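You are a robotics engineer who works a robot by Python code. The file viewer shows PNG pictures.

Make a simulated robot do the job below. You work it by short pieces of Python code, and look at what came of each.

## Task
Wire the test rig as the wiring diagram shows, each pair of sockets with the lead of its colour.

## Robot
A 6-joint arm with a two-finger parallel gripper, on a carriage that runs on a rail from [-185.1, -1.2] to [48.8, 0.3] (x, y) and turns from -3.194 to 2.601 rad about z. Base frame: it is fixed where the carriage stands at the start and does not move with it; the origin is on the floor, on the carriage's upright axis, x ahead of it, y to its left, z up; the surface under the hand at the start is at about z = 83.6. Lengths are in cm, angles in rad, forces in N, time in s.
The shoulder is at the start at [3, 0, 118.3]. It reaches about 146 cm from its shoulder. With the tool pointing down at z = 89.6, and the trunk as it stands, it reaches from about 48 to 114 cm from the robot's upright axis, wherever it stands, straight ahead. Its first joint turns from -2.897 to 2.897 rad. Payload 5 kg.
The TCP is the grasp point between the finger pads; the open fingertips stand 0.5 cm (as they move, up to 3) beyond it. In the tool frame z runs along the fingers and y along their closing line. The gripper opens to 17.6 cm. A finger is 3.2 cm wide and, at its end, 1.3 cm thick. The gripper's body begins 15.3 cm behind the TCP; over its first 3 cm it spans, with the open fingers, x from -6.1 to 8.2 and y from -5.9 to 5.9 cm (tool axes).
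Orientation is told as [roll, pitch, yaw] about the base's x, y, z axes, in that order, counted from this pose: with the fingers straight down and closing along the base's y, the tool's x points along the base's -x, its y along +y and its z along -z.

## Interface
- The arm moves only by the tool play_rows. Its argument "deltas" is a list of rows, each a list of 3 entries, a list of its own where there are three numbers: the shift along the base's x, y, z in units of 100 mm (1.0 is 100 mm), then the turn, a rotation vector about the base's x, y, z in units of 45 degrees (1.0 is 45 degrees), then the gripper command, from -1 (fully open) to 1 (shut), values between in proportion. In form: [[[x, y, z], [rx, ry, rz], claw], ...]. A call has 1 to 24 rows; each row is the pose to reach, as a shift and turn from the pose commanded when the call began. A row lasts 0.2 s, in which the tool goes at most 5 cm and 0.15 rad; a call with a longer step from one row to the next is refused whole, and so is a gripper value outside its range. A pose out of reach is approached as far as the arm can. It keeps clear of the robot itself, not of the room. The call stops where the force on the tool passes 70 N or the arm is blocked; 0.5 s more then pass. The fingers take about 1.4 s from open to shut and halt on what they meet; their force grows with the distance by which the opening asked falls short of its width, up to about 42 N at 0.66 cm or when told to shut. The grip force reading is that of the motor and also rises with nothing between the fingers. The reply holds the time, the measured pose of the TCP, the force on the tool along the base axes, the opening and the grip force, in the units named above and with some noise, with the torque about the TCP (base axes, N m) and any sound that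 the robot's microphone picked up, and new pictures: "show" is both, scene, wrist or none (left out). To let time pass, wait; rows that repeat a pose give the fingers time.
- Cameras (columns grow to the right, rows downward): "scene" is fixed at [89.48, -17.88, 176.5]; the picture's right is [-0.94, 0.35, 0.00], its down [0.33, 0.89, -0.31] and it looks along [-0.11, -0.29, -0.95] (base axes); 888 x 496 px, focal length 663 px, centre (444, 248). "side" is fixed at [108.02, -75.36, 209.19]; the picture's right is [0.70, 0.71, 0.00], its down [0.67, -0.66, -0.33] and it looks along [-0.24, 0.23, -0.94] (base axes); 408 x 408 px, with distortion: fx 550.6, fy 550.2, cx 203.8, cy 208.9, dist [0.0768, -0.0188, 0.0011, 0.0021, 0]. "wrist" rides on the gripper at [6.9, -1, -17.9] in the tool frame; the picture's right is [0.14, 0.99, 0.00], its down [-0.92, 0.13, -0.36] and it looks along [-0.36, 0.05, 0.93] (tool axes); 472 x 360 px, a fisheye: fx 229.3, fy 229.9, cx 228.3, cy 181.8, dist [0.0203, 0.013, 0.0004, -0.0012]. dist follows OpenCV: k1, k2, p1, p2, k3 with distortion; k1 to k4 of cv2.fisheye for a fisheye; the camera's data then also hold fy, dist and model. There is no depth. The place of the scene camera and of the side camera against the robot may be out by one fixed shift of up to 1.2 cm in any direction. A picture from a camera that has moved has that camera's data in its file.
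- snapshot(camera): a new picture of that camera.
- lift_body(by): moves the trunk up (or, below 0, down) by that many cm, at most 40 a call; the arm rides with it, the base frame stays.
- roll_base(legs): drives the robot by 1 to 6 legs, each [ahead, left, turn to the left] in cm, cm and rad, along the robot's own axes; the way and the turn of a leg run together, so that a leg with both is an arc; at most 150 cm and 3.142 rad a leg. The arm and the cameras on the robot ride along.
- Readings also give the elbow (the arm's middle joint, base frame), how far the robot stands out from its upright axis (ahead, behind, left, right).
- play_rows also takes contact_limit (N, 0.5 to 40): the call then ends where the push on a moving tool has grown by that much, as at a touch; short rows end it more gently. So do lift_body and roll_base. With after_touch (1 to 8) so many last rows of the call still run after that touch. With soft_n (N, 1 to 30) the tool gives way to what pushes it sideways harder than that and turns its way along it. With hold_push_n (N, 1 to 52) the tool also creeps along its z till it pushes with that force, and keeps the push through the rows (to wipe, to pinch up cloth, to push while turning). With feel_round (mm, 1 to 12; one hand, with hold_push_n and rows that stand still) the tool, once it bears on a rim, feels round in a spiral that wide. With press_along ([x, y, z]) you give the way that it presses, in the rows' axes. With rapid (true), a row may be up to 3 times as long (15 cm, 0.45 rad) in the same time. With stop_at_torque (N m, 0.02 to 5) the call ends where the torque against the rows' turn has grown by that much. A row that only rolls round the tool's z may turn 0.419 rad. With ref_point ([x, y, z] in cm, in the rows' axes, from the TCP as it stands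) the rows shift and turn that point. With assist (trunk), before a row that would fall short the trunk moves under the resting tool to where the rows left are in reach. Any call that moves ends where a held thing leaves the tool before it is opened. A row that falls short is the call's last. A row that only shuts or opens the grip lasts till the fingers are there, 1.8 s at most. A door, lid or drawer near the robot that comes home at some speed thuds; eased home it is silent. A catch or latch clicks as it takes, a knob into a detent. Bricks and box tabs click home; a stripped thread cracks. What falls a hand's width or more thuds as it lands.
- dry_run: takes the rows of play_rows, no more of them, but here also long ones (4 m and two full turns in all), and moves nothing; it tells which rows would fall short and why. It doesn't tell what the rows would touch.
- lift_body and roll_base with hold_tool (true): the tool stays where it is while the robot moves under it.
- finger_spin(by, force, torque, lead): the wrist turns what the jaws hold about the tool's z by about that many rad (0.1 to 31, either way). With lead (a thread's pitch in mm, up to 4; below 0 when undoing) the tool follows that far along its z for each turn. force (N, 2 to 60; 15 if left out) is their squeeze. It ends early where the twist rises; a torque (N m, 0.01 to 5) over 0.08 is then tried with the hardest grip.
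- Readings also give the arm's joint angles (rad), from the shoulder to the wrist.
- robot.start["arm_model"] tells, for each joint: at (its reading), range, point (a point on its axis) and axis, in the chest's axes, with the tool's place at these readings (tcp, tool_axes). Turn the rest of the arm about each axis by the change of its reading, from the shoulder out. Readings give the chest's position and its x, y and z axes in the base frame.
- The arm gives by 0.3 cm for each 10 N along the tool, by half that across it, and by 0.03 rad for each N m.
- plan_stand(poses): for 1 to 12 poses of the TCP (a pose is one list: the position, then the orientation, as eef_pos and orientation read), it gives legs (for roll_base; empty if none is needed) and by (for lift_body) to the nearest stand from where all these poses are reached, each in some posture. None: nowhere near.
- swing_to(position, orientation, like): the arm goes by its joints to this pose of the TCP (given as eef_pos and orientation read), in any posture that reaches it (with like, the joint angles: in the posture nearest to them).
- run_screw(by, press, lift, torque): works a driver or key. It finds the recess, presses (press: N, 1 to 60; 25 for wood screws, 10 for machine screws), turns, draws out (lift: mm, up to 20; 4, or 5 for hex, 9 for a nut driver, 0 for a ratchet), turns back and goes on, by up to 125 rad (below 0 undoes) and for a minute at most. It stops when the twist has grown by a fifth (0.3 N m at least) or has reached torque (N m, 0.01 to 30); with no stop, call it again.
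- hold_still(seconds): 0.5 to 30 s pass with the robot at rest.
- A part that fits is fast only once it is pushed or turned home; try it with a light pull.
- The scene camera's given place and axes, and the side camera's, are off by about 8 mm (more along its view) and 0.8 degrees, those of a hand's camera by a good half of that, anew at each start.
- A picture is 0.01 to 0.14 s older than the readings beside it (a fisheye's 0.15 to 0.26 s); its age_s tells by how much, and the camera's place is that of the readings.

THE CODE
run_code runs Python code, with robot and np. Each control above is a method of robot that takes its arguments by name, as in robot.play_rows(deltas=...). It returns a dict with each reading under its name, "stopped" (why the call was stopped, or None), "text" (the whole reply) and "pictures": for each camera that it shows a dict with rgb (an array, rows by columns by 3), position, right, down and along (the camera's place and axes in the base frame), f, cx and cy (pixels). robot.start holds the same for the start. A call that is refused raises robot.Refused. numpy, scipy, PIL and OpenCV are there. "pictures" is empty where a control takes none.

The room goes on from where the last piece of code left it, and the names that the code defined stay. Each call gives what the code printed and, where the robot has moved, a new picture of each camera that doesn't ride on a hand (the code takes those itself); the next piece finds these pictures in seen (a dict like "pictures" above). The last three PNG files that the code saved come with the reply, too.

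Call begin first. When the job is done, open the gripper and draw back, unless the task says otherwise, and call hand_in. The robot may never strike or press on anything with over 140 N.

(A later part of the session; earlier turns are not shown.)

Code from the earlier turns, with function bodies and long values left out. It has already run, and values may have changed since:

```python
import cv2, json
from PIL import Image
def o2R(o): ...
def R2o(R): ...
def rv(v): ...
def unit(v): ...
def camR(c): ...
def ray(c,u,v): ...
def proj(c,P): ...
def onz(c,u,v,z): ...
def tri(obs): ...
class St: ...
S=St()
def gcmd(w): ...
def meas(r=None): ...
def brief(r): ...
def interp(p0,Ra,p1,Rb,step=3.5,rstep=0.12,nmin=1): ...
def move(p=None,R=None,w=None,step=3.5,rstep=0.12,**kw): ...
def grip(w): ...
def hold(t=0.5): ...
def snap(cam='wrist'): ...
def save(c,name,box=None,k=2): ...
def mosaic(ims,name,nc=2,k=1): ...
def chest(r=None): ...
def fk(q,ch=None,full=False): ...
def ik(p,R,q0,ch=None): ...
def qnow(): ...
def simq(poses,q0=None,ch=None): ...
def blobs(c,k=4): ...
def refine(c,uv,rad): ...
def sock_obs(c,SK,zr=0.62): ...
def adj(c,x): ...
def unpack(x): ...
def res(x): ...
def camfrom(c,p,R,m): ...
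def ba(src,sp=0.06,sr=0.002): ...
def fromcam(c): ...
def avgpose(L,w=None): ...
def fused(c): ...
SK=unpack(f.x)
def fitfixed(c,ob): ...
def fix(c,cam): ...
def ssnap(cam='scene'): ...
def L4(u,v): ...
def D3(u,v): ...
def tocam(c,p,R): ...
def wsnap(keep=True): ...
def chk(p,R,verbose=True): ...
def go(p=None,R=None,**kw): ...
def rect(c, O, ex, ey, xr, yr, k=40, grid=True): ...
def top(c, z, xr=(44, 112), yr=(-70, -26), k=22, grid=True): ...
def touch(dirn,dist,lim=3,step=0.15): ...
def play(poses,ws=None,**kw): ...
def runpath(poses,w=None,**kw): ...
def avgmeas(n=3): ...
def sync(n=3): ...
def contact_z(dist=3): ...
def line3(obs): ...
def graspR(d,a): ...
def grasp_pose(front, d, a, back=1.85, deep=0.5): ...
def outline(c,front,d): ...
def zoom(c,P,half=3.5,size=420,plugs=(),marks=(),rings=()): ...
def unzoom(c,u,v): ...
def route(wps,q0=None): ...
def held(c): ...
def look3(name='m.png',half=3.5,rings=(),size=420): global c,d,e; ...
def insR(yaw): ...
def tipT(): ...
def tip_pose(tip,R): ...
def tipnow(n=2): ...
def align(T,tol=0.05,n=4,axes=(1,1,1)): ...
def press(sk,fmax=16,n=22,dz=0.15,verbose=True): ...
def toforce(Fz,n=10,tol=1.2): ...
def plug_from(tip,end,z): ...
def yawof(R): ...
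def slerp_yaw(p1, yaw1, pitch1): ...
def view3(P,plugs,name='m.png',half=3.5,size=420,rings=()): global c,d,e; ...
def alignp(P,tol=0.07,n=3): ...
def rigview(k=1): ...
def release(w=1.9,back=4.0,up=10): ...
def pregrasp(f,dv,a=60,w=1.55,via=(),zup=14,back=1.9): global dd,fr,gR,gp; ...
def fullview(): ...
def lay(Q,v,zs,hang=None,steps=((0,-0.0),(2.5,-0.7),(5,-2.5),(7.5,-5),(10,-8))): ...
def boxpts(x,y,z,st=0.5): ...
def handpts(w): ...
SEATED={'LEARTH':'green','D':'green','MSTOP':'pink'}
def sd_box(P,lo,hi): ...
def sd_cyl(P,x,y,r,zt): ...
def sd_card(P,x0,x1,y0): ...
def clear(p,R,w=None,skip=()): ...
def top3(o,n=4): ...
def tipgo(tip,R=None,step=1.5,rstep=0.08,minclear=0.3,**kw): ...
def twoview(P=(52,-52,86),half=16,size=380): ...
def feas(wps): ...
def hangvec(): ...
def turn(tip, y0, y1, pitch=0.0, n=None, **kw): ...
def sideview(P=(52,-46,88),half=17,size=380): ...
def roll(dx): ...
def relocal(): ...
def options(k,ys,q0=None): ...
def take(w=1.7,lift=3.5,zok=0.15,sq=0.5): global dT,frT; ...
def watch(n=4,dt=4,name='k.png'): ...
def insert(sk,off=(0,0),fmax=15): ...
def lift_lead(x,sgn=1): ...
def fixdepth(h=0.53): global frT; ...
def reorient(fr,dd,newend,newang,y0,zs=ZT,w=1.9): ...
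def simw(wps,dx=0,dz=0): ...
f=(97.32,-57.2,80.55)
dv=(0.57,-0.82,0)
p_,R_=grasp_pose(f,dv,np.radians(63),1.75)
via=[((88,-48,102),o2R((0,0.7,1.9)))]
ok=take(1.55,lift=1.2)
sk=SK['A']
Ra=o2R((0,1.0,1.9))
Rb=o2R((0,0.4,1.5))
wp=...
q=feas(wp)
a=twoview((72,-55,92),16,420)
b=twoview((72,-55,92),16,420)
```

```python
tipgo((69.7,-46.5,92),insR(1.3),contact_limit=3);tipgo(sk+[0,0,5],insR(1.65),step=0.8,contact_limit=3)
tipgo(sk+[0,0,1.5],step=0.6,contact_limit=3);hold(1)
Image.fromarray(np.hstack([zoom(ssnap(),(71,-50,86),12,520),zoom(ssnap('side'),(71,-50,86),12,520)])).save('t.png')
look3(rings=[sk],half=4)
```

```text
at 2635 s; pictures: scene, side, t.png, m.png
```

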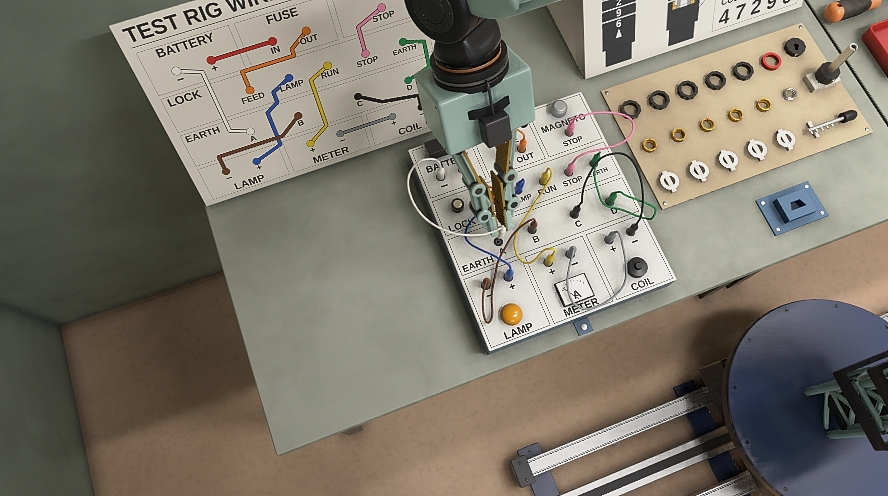

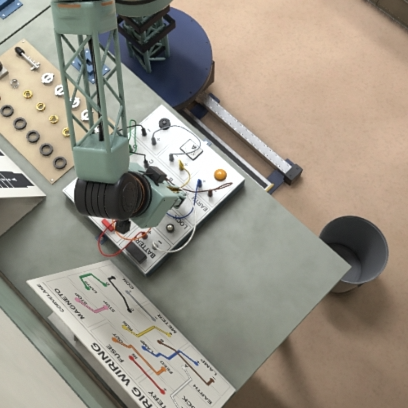

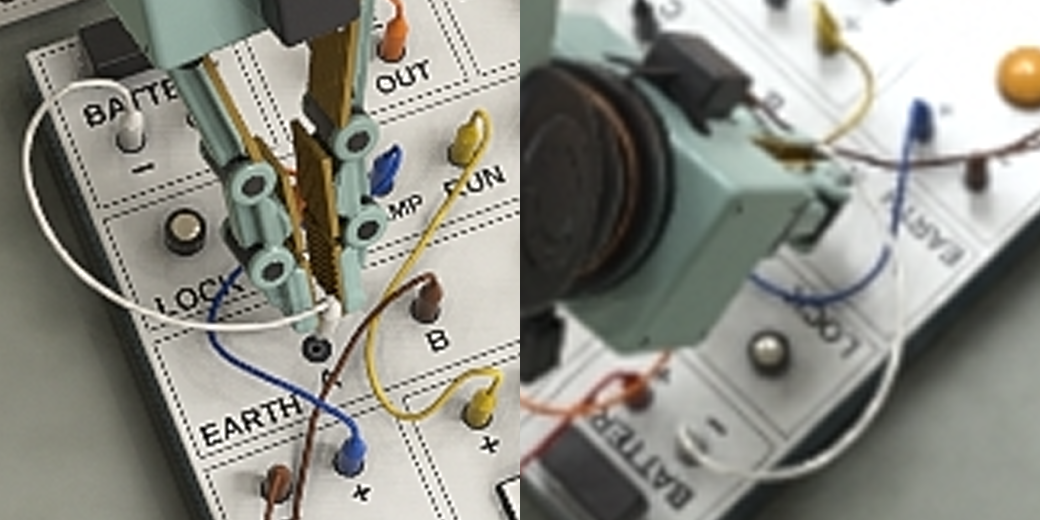

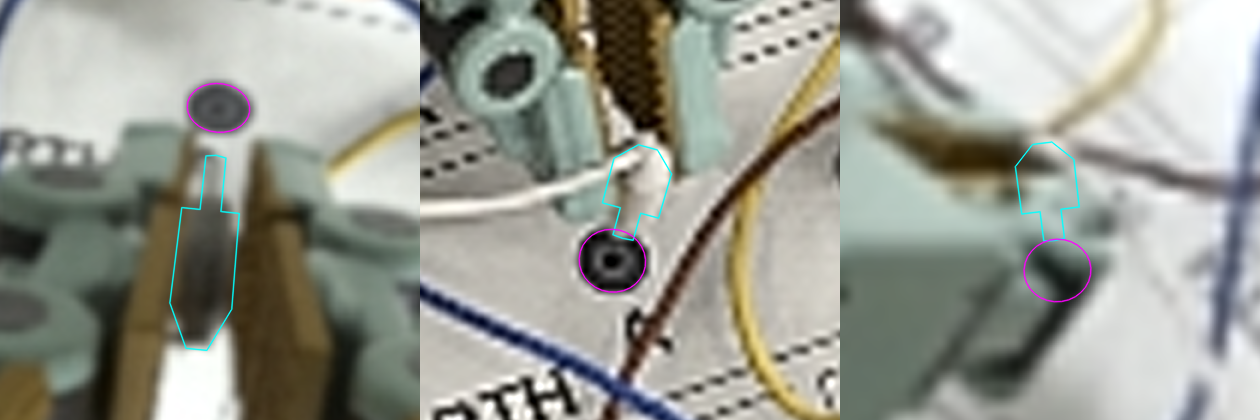

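```python
ok=insert(sk);print(ok)
look3(rings=[sk],half=4)
```

```text
aligned [-0.009 -0.031  0.   ] [ 0.001 -0.    -1.   ] [-0.105 -0.04   0.02 ]
touch True [-0.025  0.025 -0.742] [ 0.27   0.575 -0.71 ]
SOUND heard snap
[[-0.01  0.03 -0.7   0.51  1.34  2.74]
 [-0.01  0.03 -1.65 -0.61  0.95  6.6 ]
 [-0.06  0.08 -1.71 -1.37 -0.46  9.63]
 [-0.02  0.1  -1.69  1.09  1.33 14.55]
 [-0.05  0.12 -1.76  1.08 -0.14 16.71]]
snap at -1.6523782533683686 torque [0.31  0.003] if all on plug [0.354 0.   ] w 1.02
True
at 2660 s; pictures: scene, side, m.png
```

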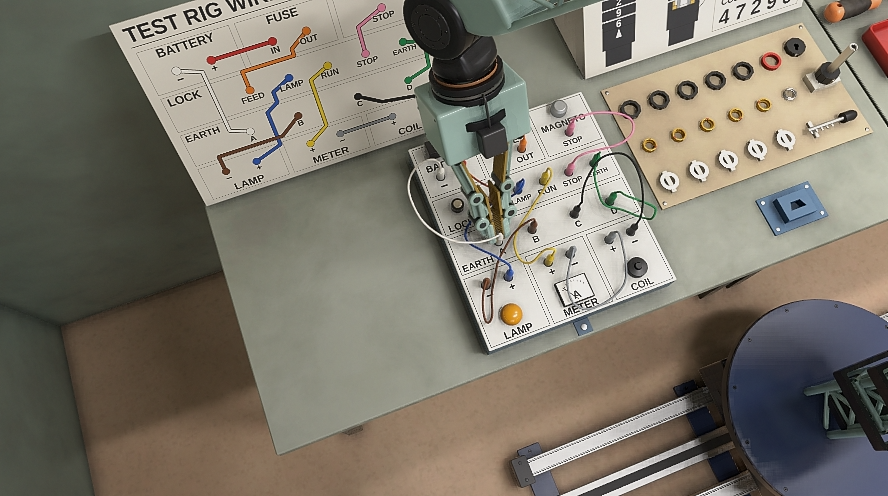

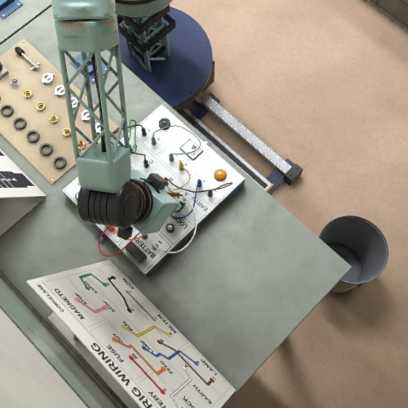

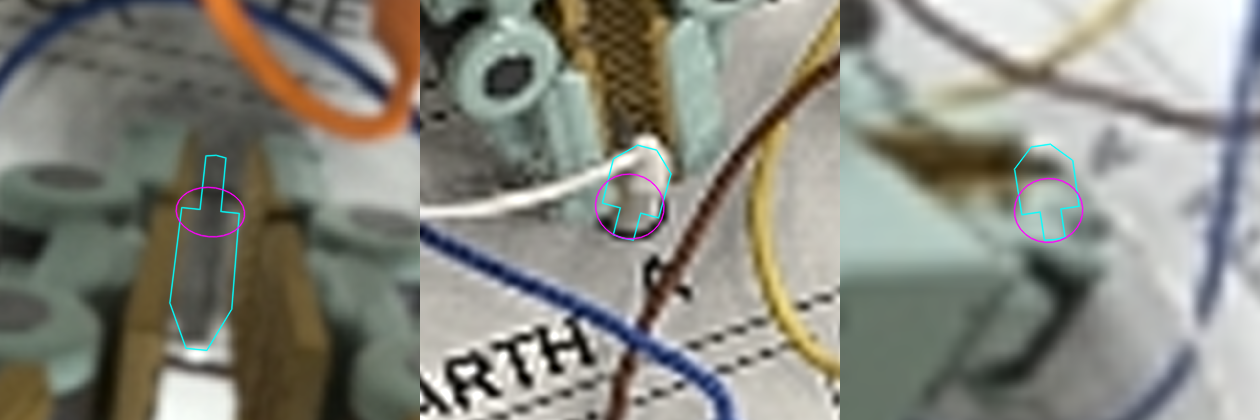

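```python
release(1.7);SEATED['A']='white'
go(S.p+[0,2,6],o2R((0,0,1.57)));grip(8);go((90,-42,112));hold(1)
d=ssnap();e=ssnap('side')
ims=[]
order=['BAT-','BAT+','FIN','FOUT','MSTOP','FEED','LLAMP','RUN','LSTOP','LEARTH','A','B','C','D','LAMP-','LAMP+','MET+','MET-','COIL+','COIL-']
def plugtiles(cam,name,size=250,half=3.0):
    ims=[]
    for k in order:
        im=np.ascontiguousarray(zoom(cam,SK[k]+[0,0,1.2],half,size,plugs=[(SK[k],np.array([0,0,-1.0]))]));cv2.putText(im,k+' '+SEATED[k],(4,18),0,0.6,(255,0,255),2);ims.append(im)
    mosaic(ims,name,5)
save(d,'t.png',box=(390,70,700,370),k=4)
plugtiles(e,'a.png')
```

```text
t 2672.1 p [70.1, -51.05, 101.1] o [0.004, -0.467, 1.652] F [-0.2, -0.4, 0.4] T [-0.04, 0.03, 0.01] w 1.68 gf 0.1 stop None
at 2678 s; pictures: scene, side, t.png, a.png
```

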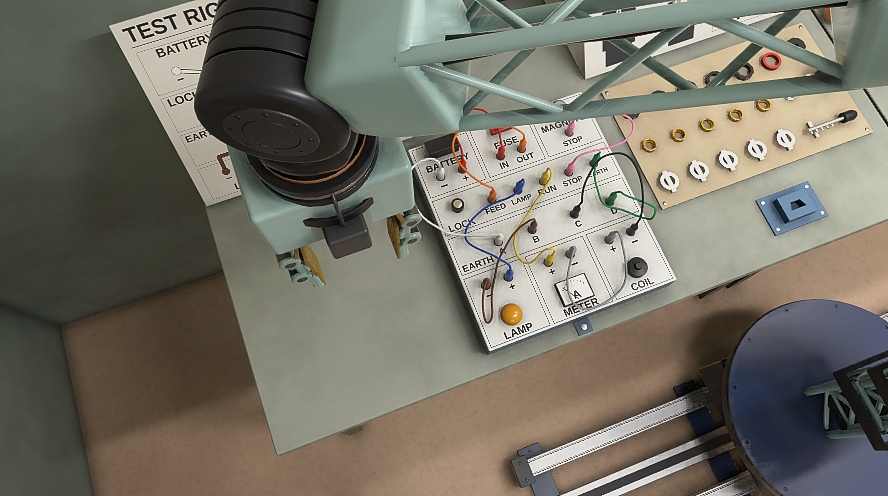

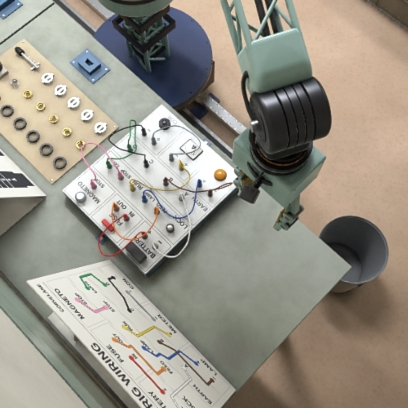

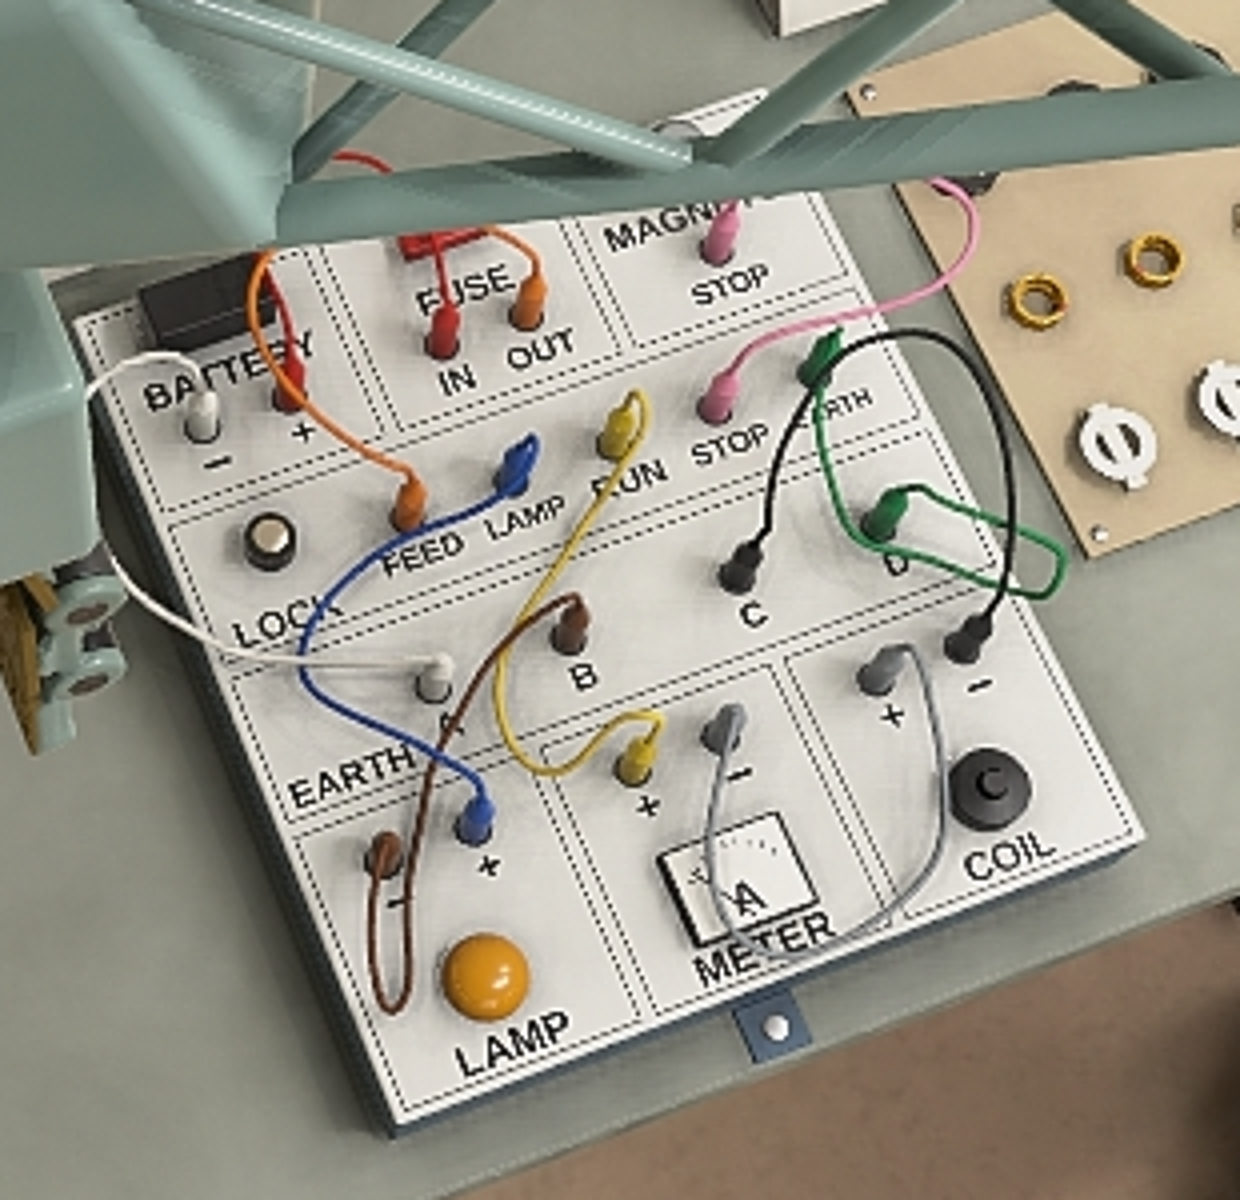

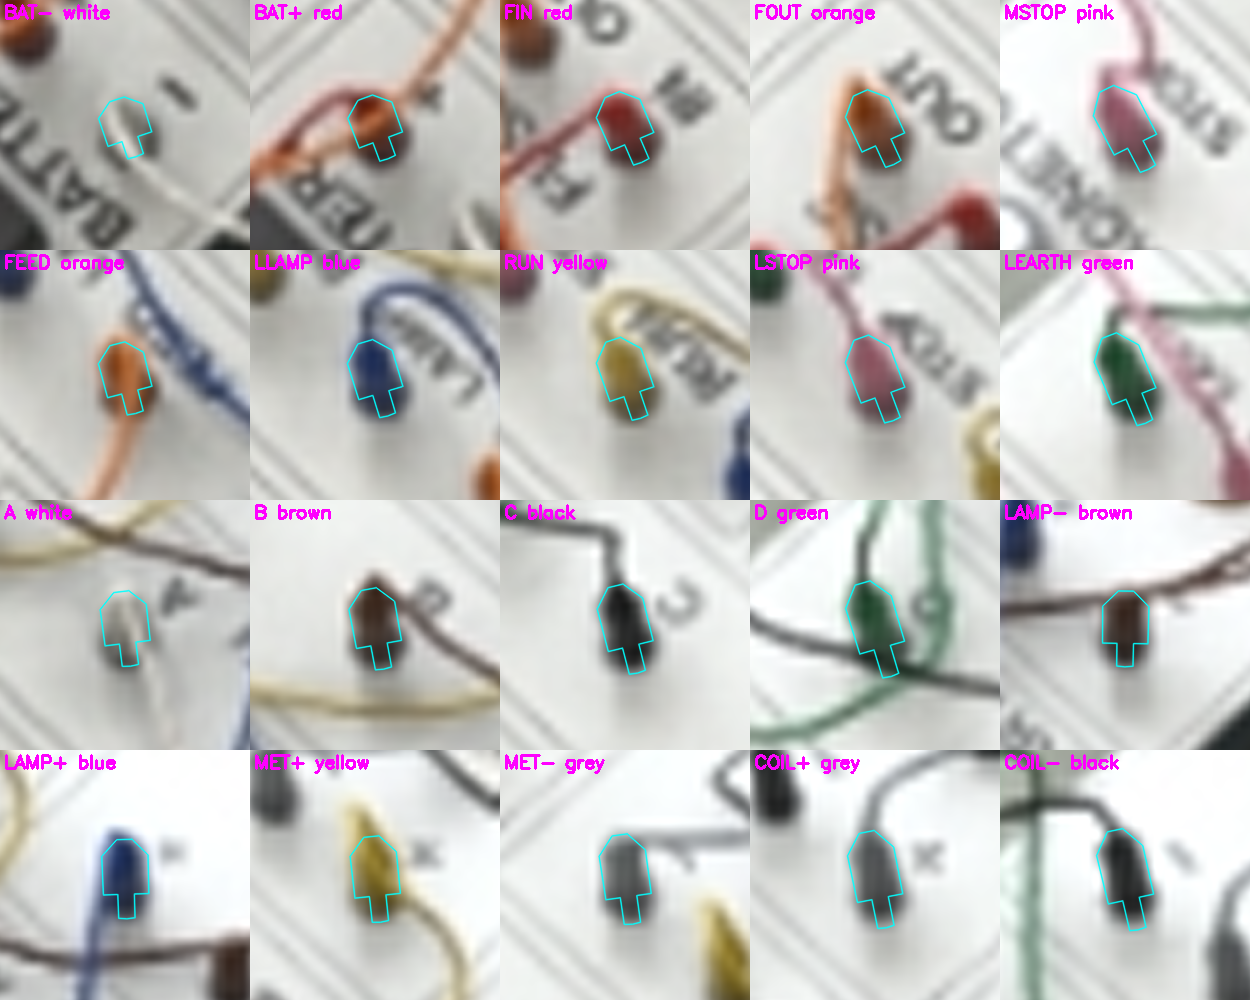

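```python
Rv=o2R((0,1.25,1.57))
W=[((75,-32,108),o2R((0,0.8,1.57))),((62,-31,96),Rv)]
q=route(W);print(q,top3(clear(np.array(W[1][0],float),Rv,14),3))
assert q['ok'] and q['marg'].min()>0.1
grip(14);go(*W[0]);go((62,-31,103),Rv);go(*W[1],contact_limit=4);hold(1.5)
c=wsnap();save(c,'t.png',k=3);plugtiles(c,'a.png',half=2.8)
```

```text
{'ok': True, 'marg': array([2.413, 1.131, 0.338, 1.296, 0.757, 0.976]), 'dq': np.float64(0.2189915761430421), 'q5': np.float64(0.8098570241413824), 'q': array([-0.01 ,  0.928,  2.227, -1.566,  1.25 ,  0.014])} [('lamp', 7.4), ('coil', 7.4), ('LAMP+', 8.98)]
at 2687 s; pictures: scene, side, t.png, a.png
```

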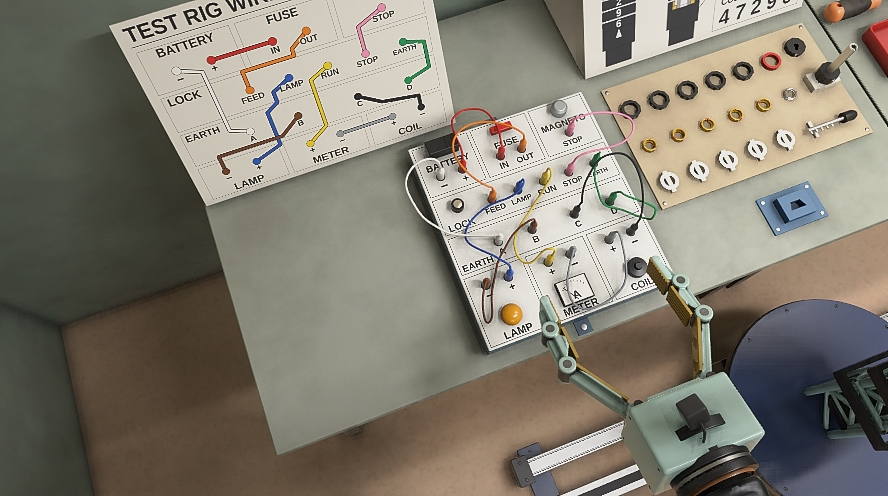

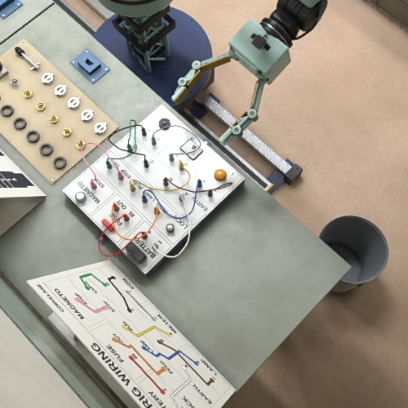

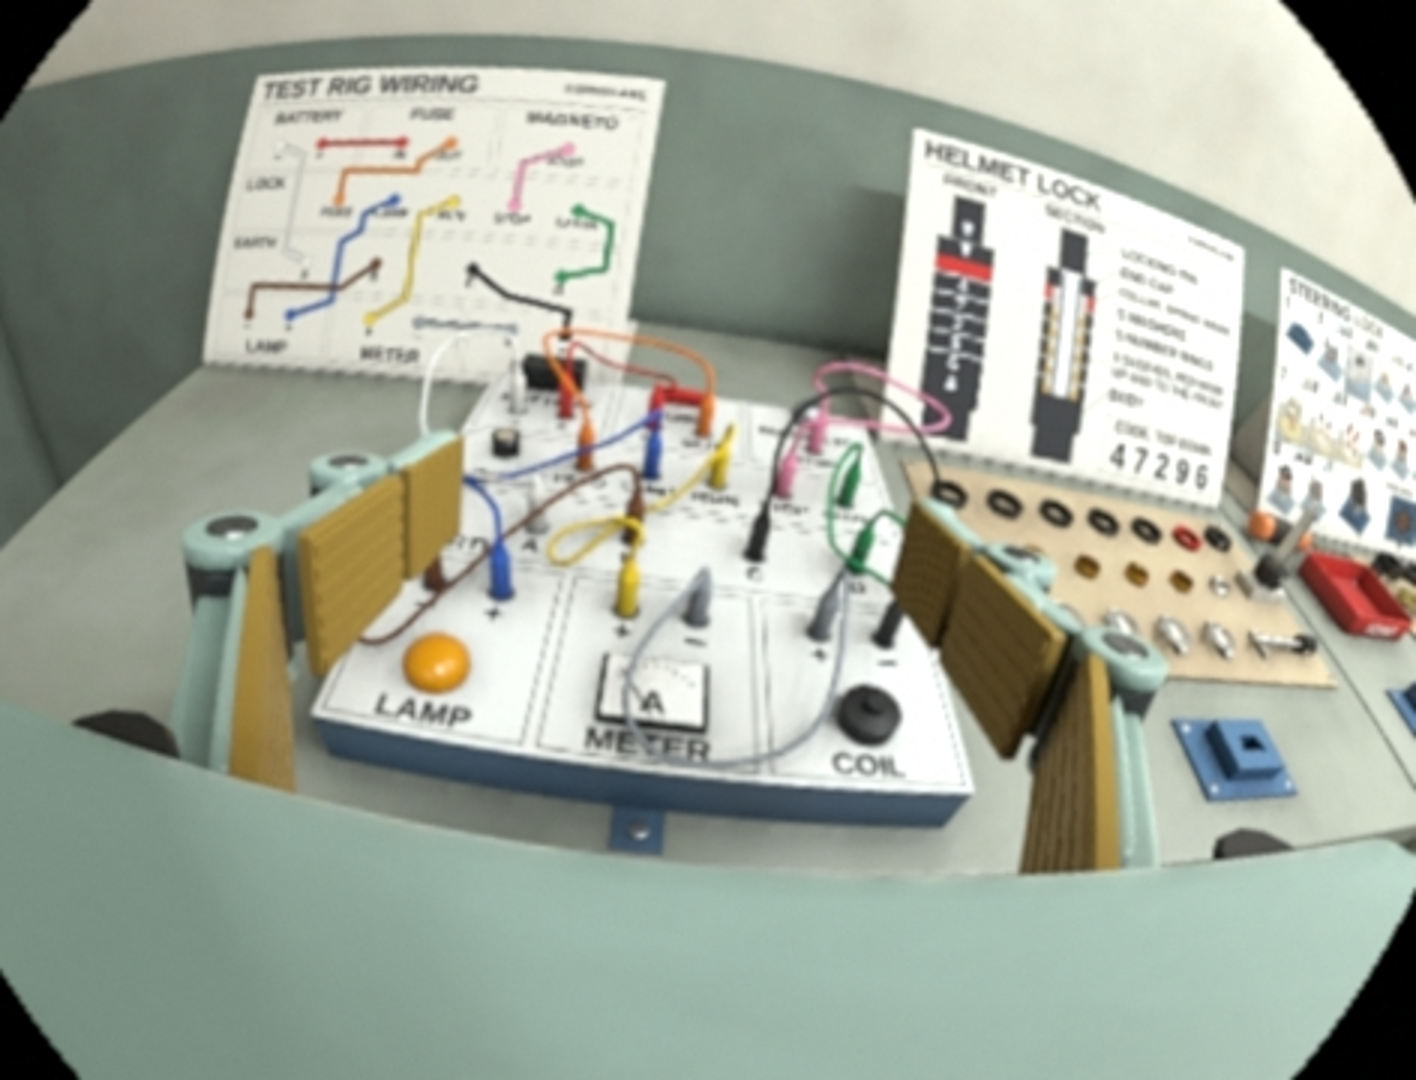

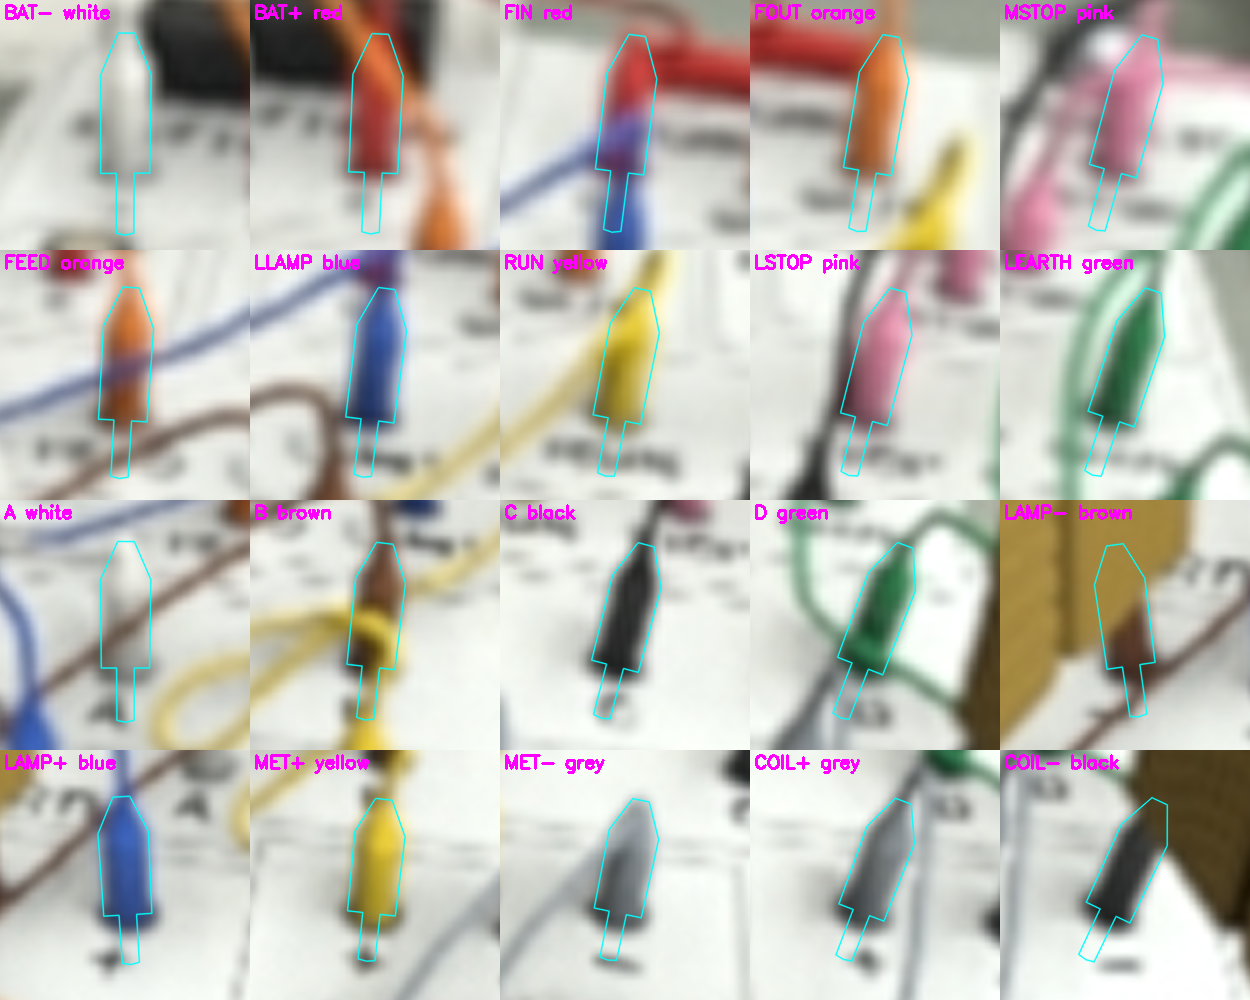

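```python
go((62,-24,108),Rv);go((66,-6,114),o2R((0,0.3,1.0)));grip(17.4);brief(hold(5))
save(ssnap(),'t.png',box=(100,0,720,380),k=2.6)
```

```text
t 2696.6 p [65.88, -5.73, 114.03] o [-0.001, 0.303, 1.001] F [-0.3, -0.3, 0.1] T [-0.01, 0.02, 0.0] w 17.43 gf 0.0 stop None mean force: [-0.05, -0.11, -0.07]
at 2697 s; pictures: scene, side, t.png
```

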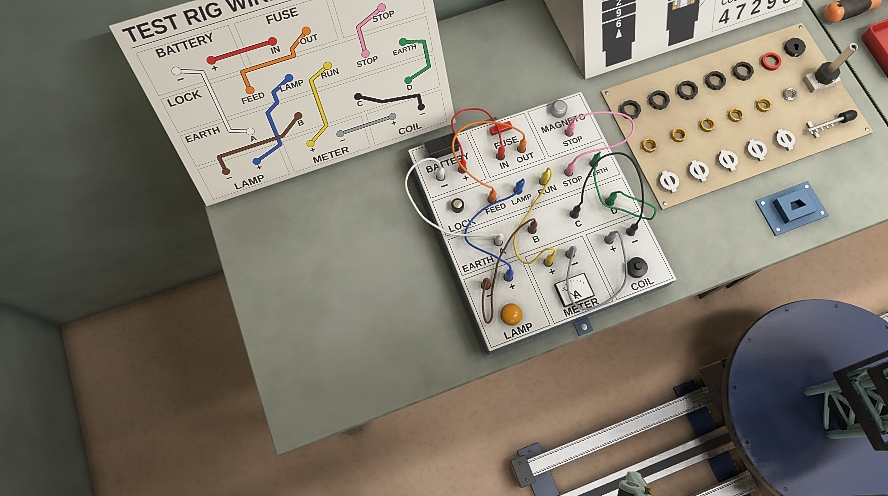

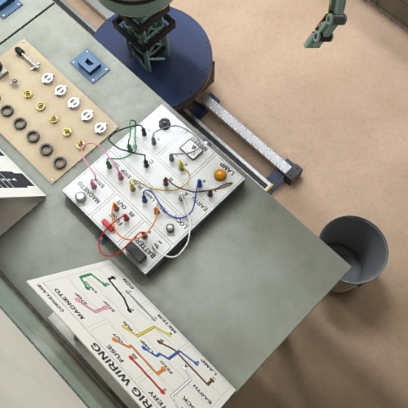

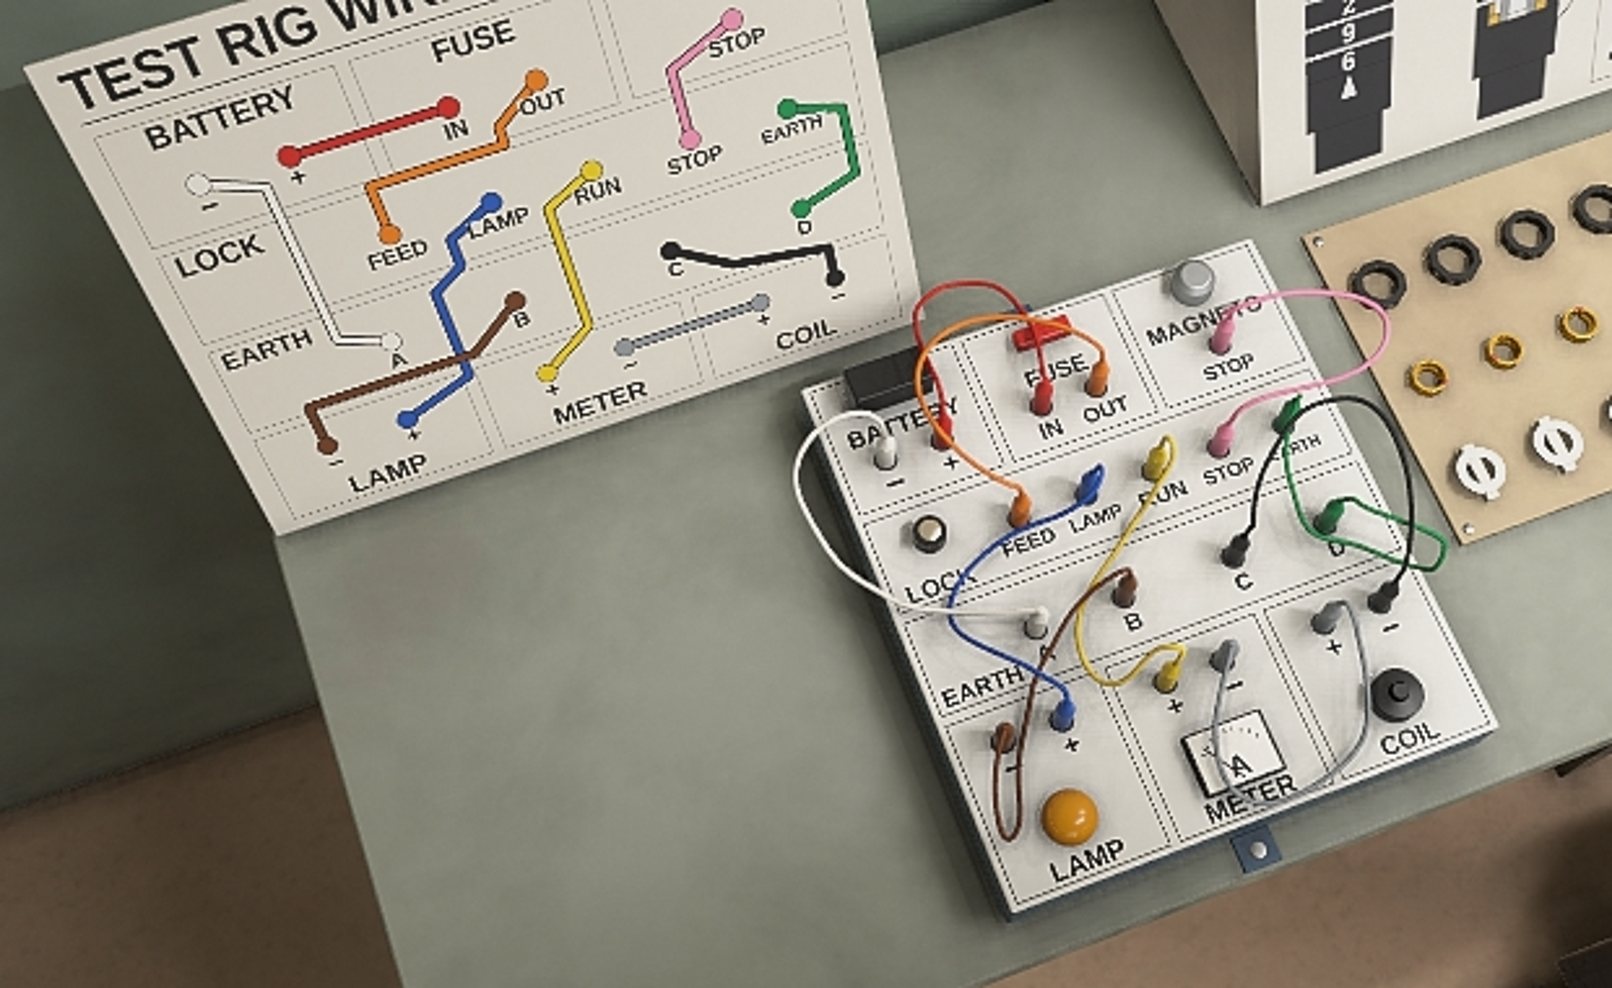

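Request:
hand_in()

```text
Handed in.
```

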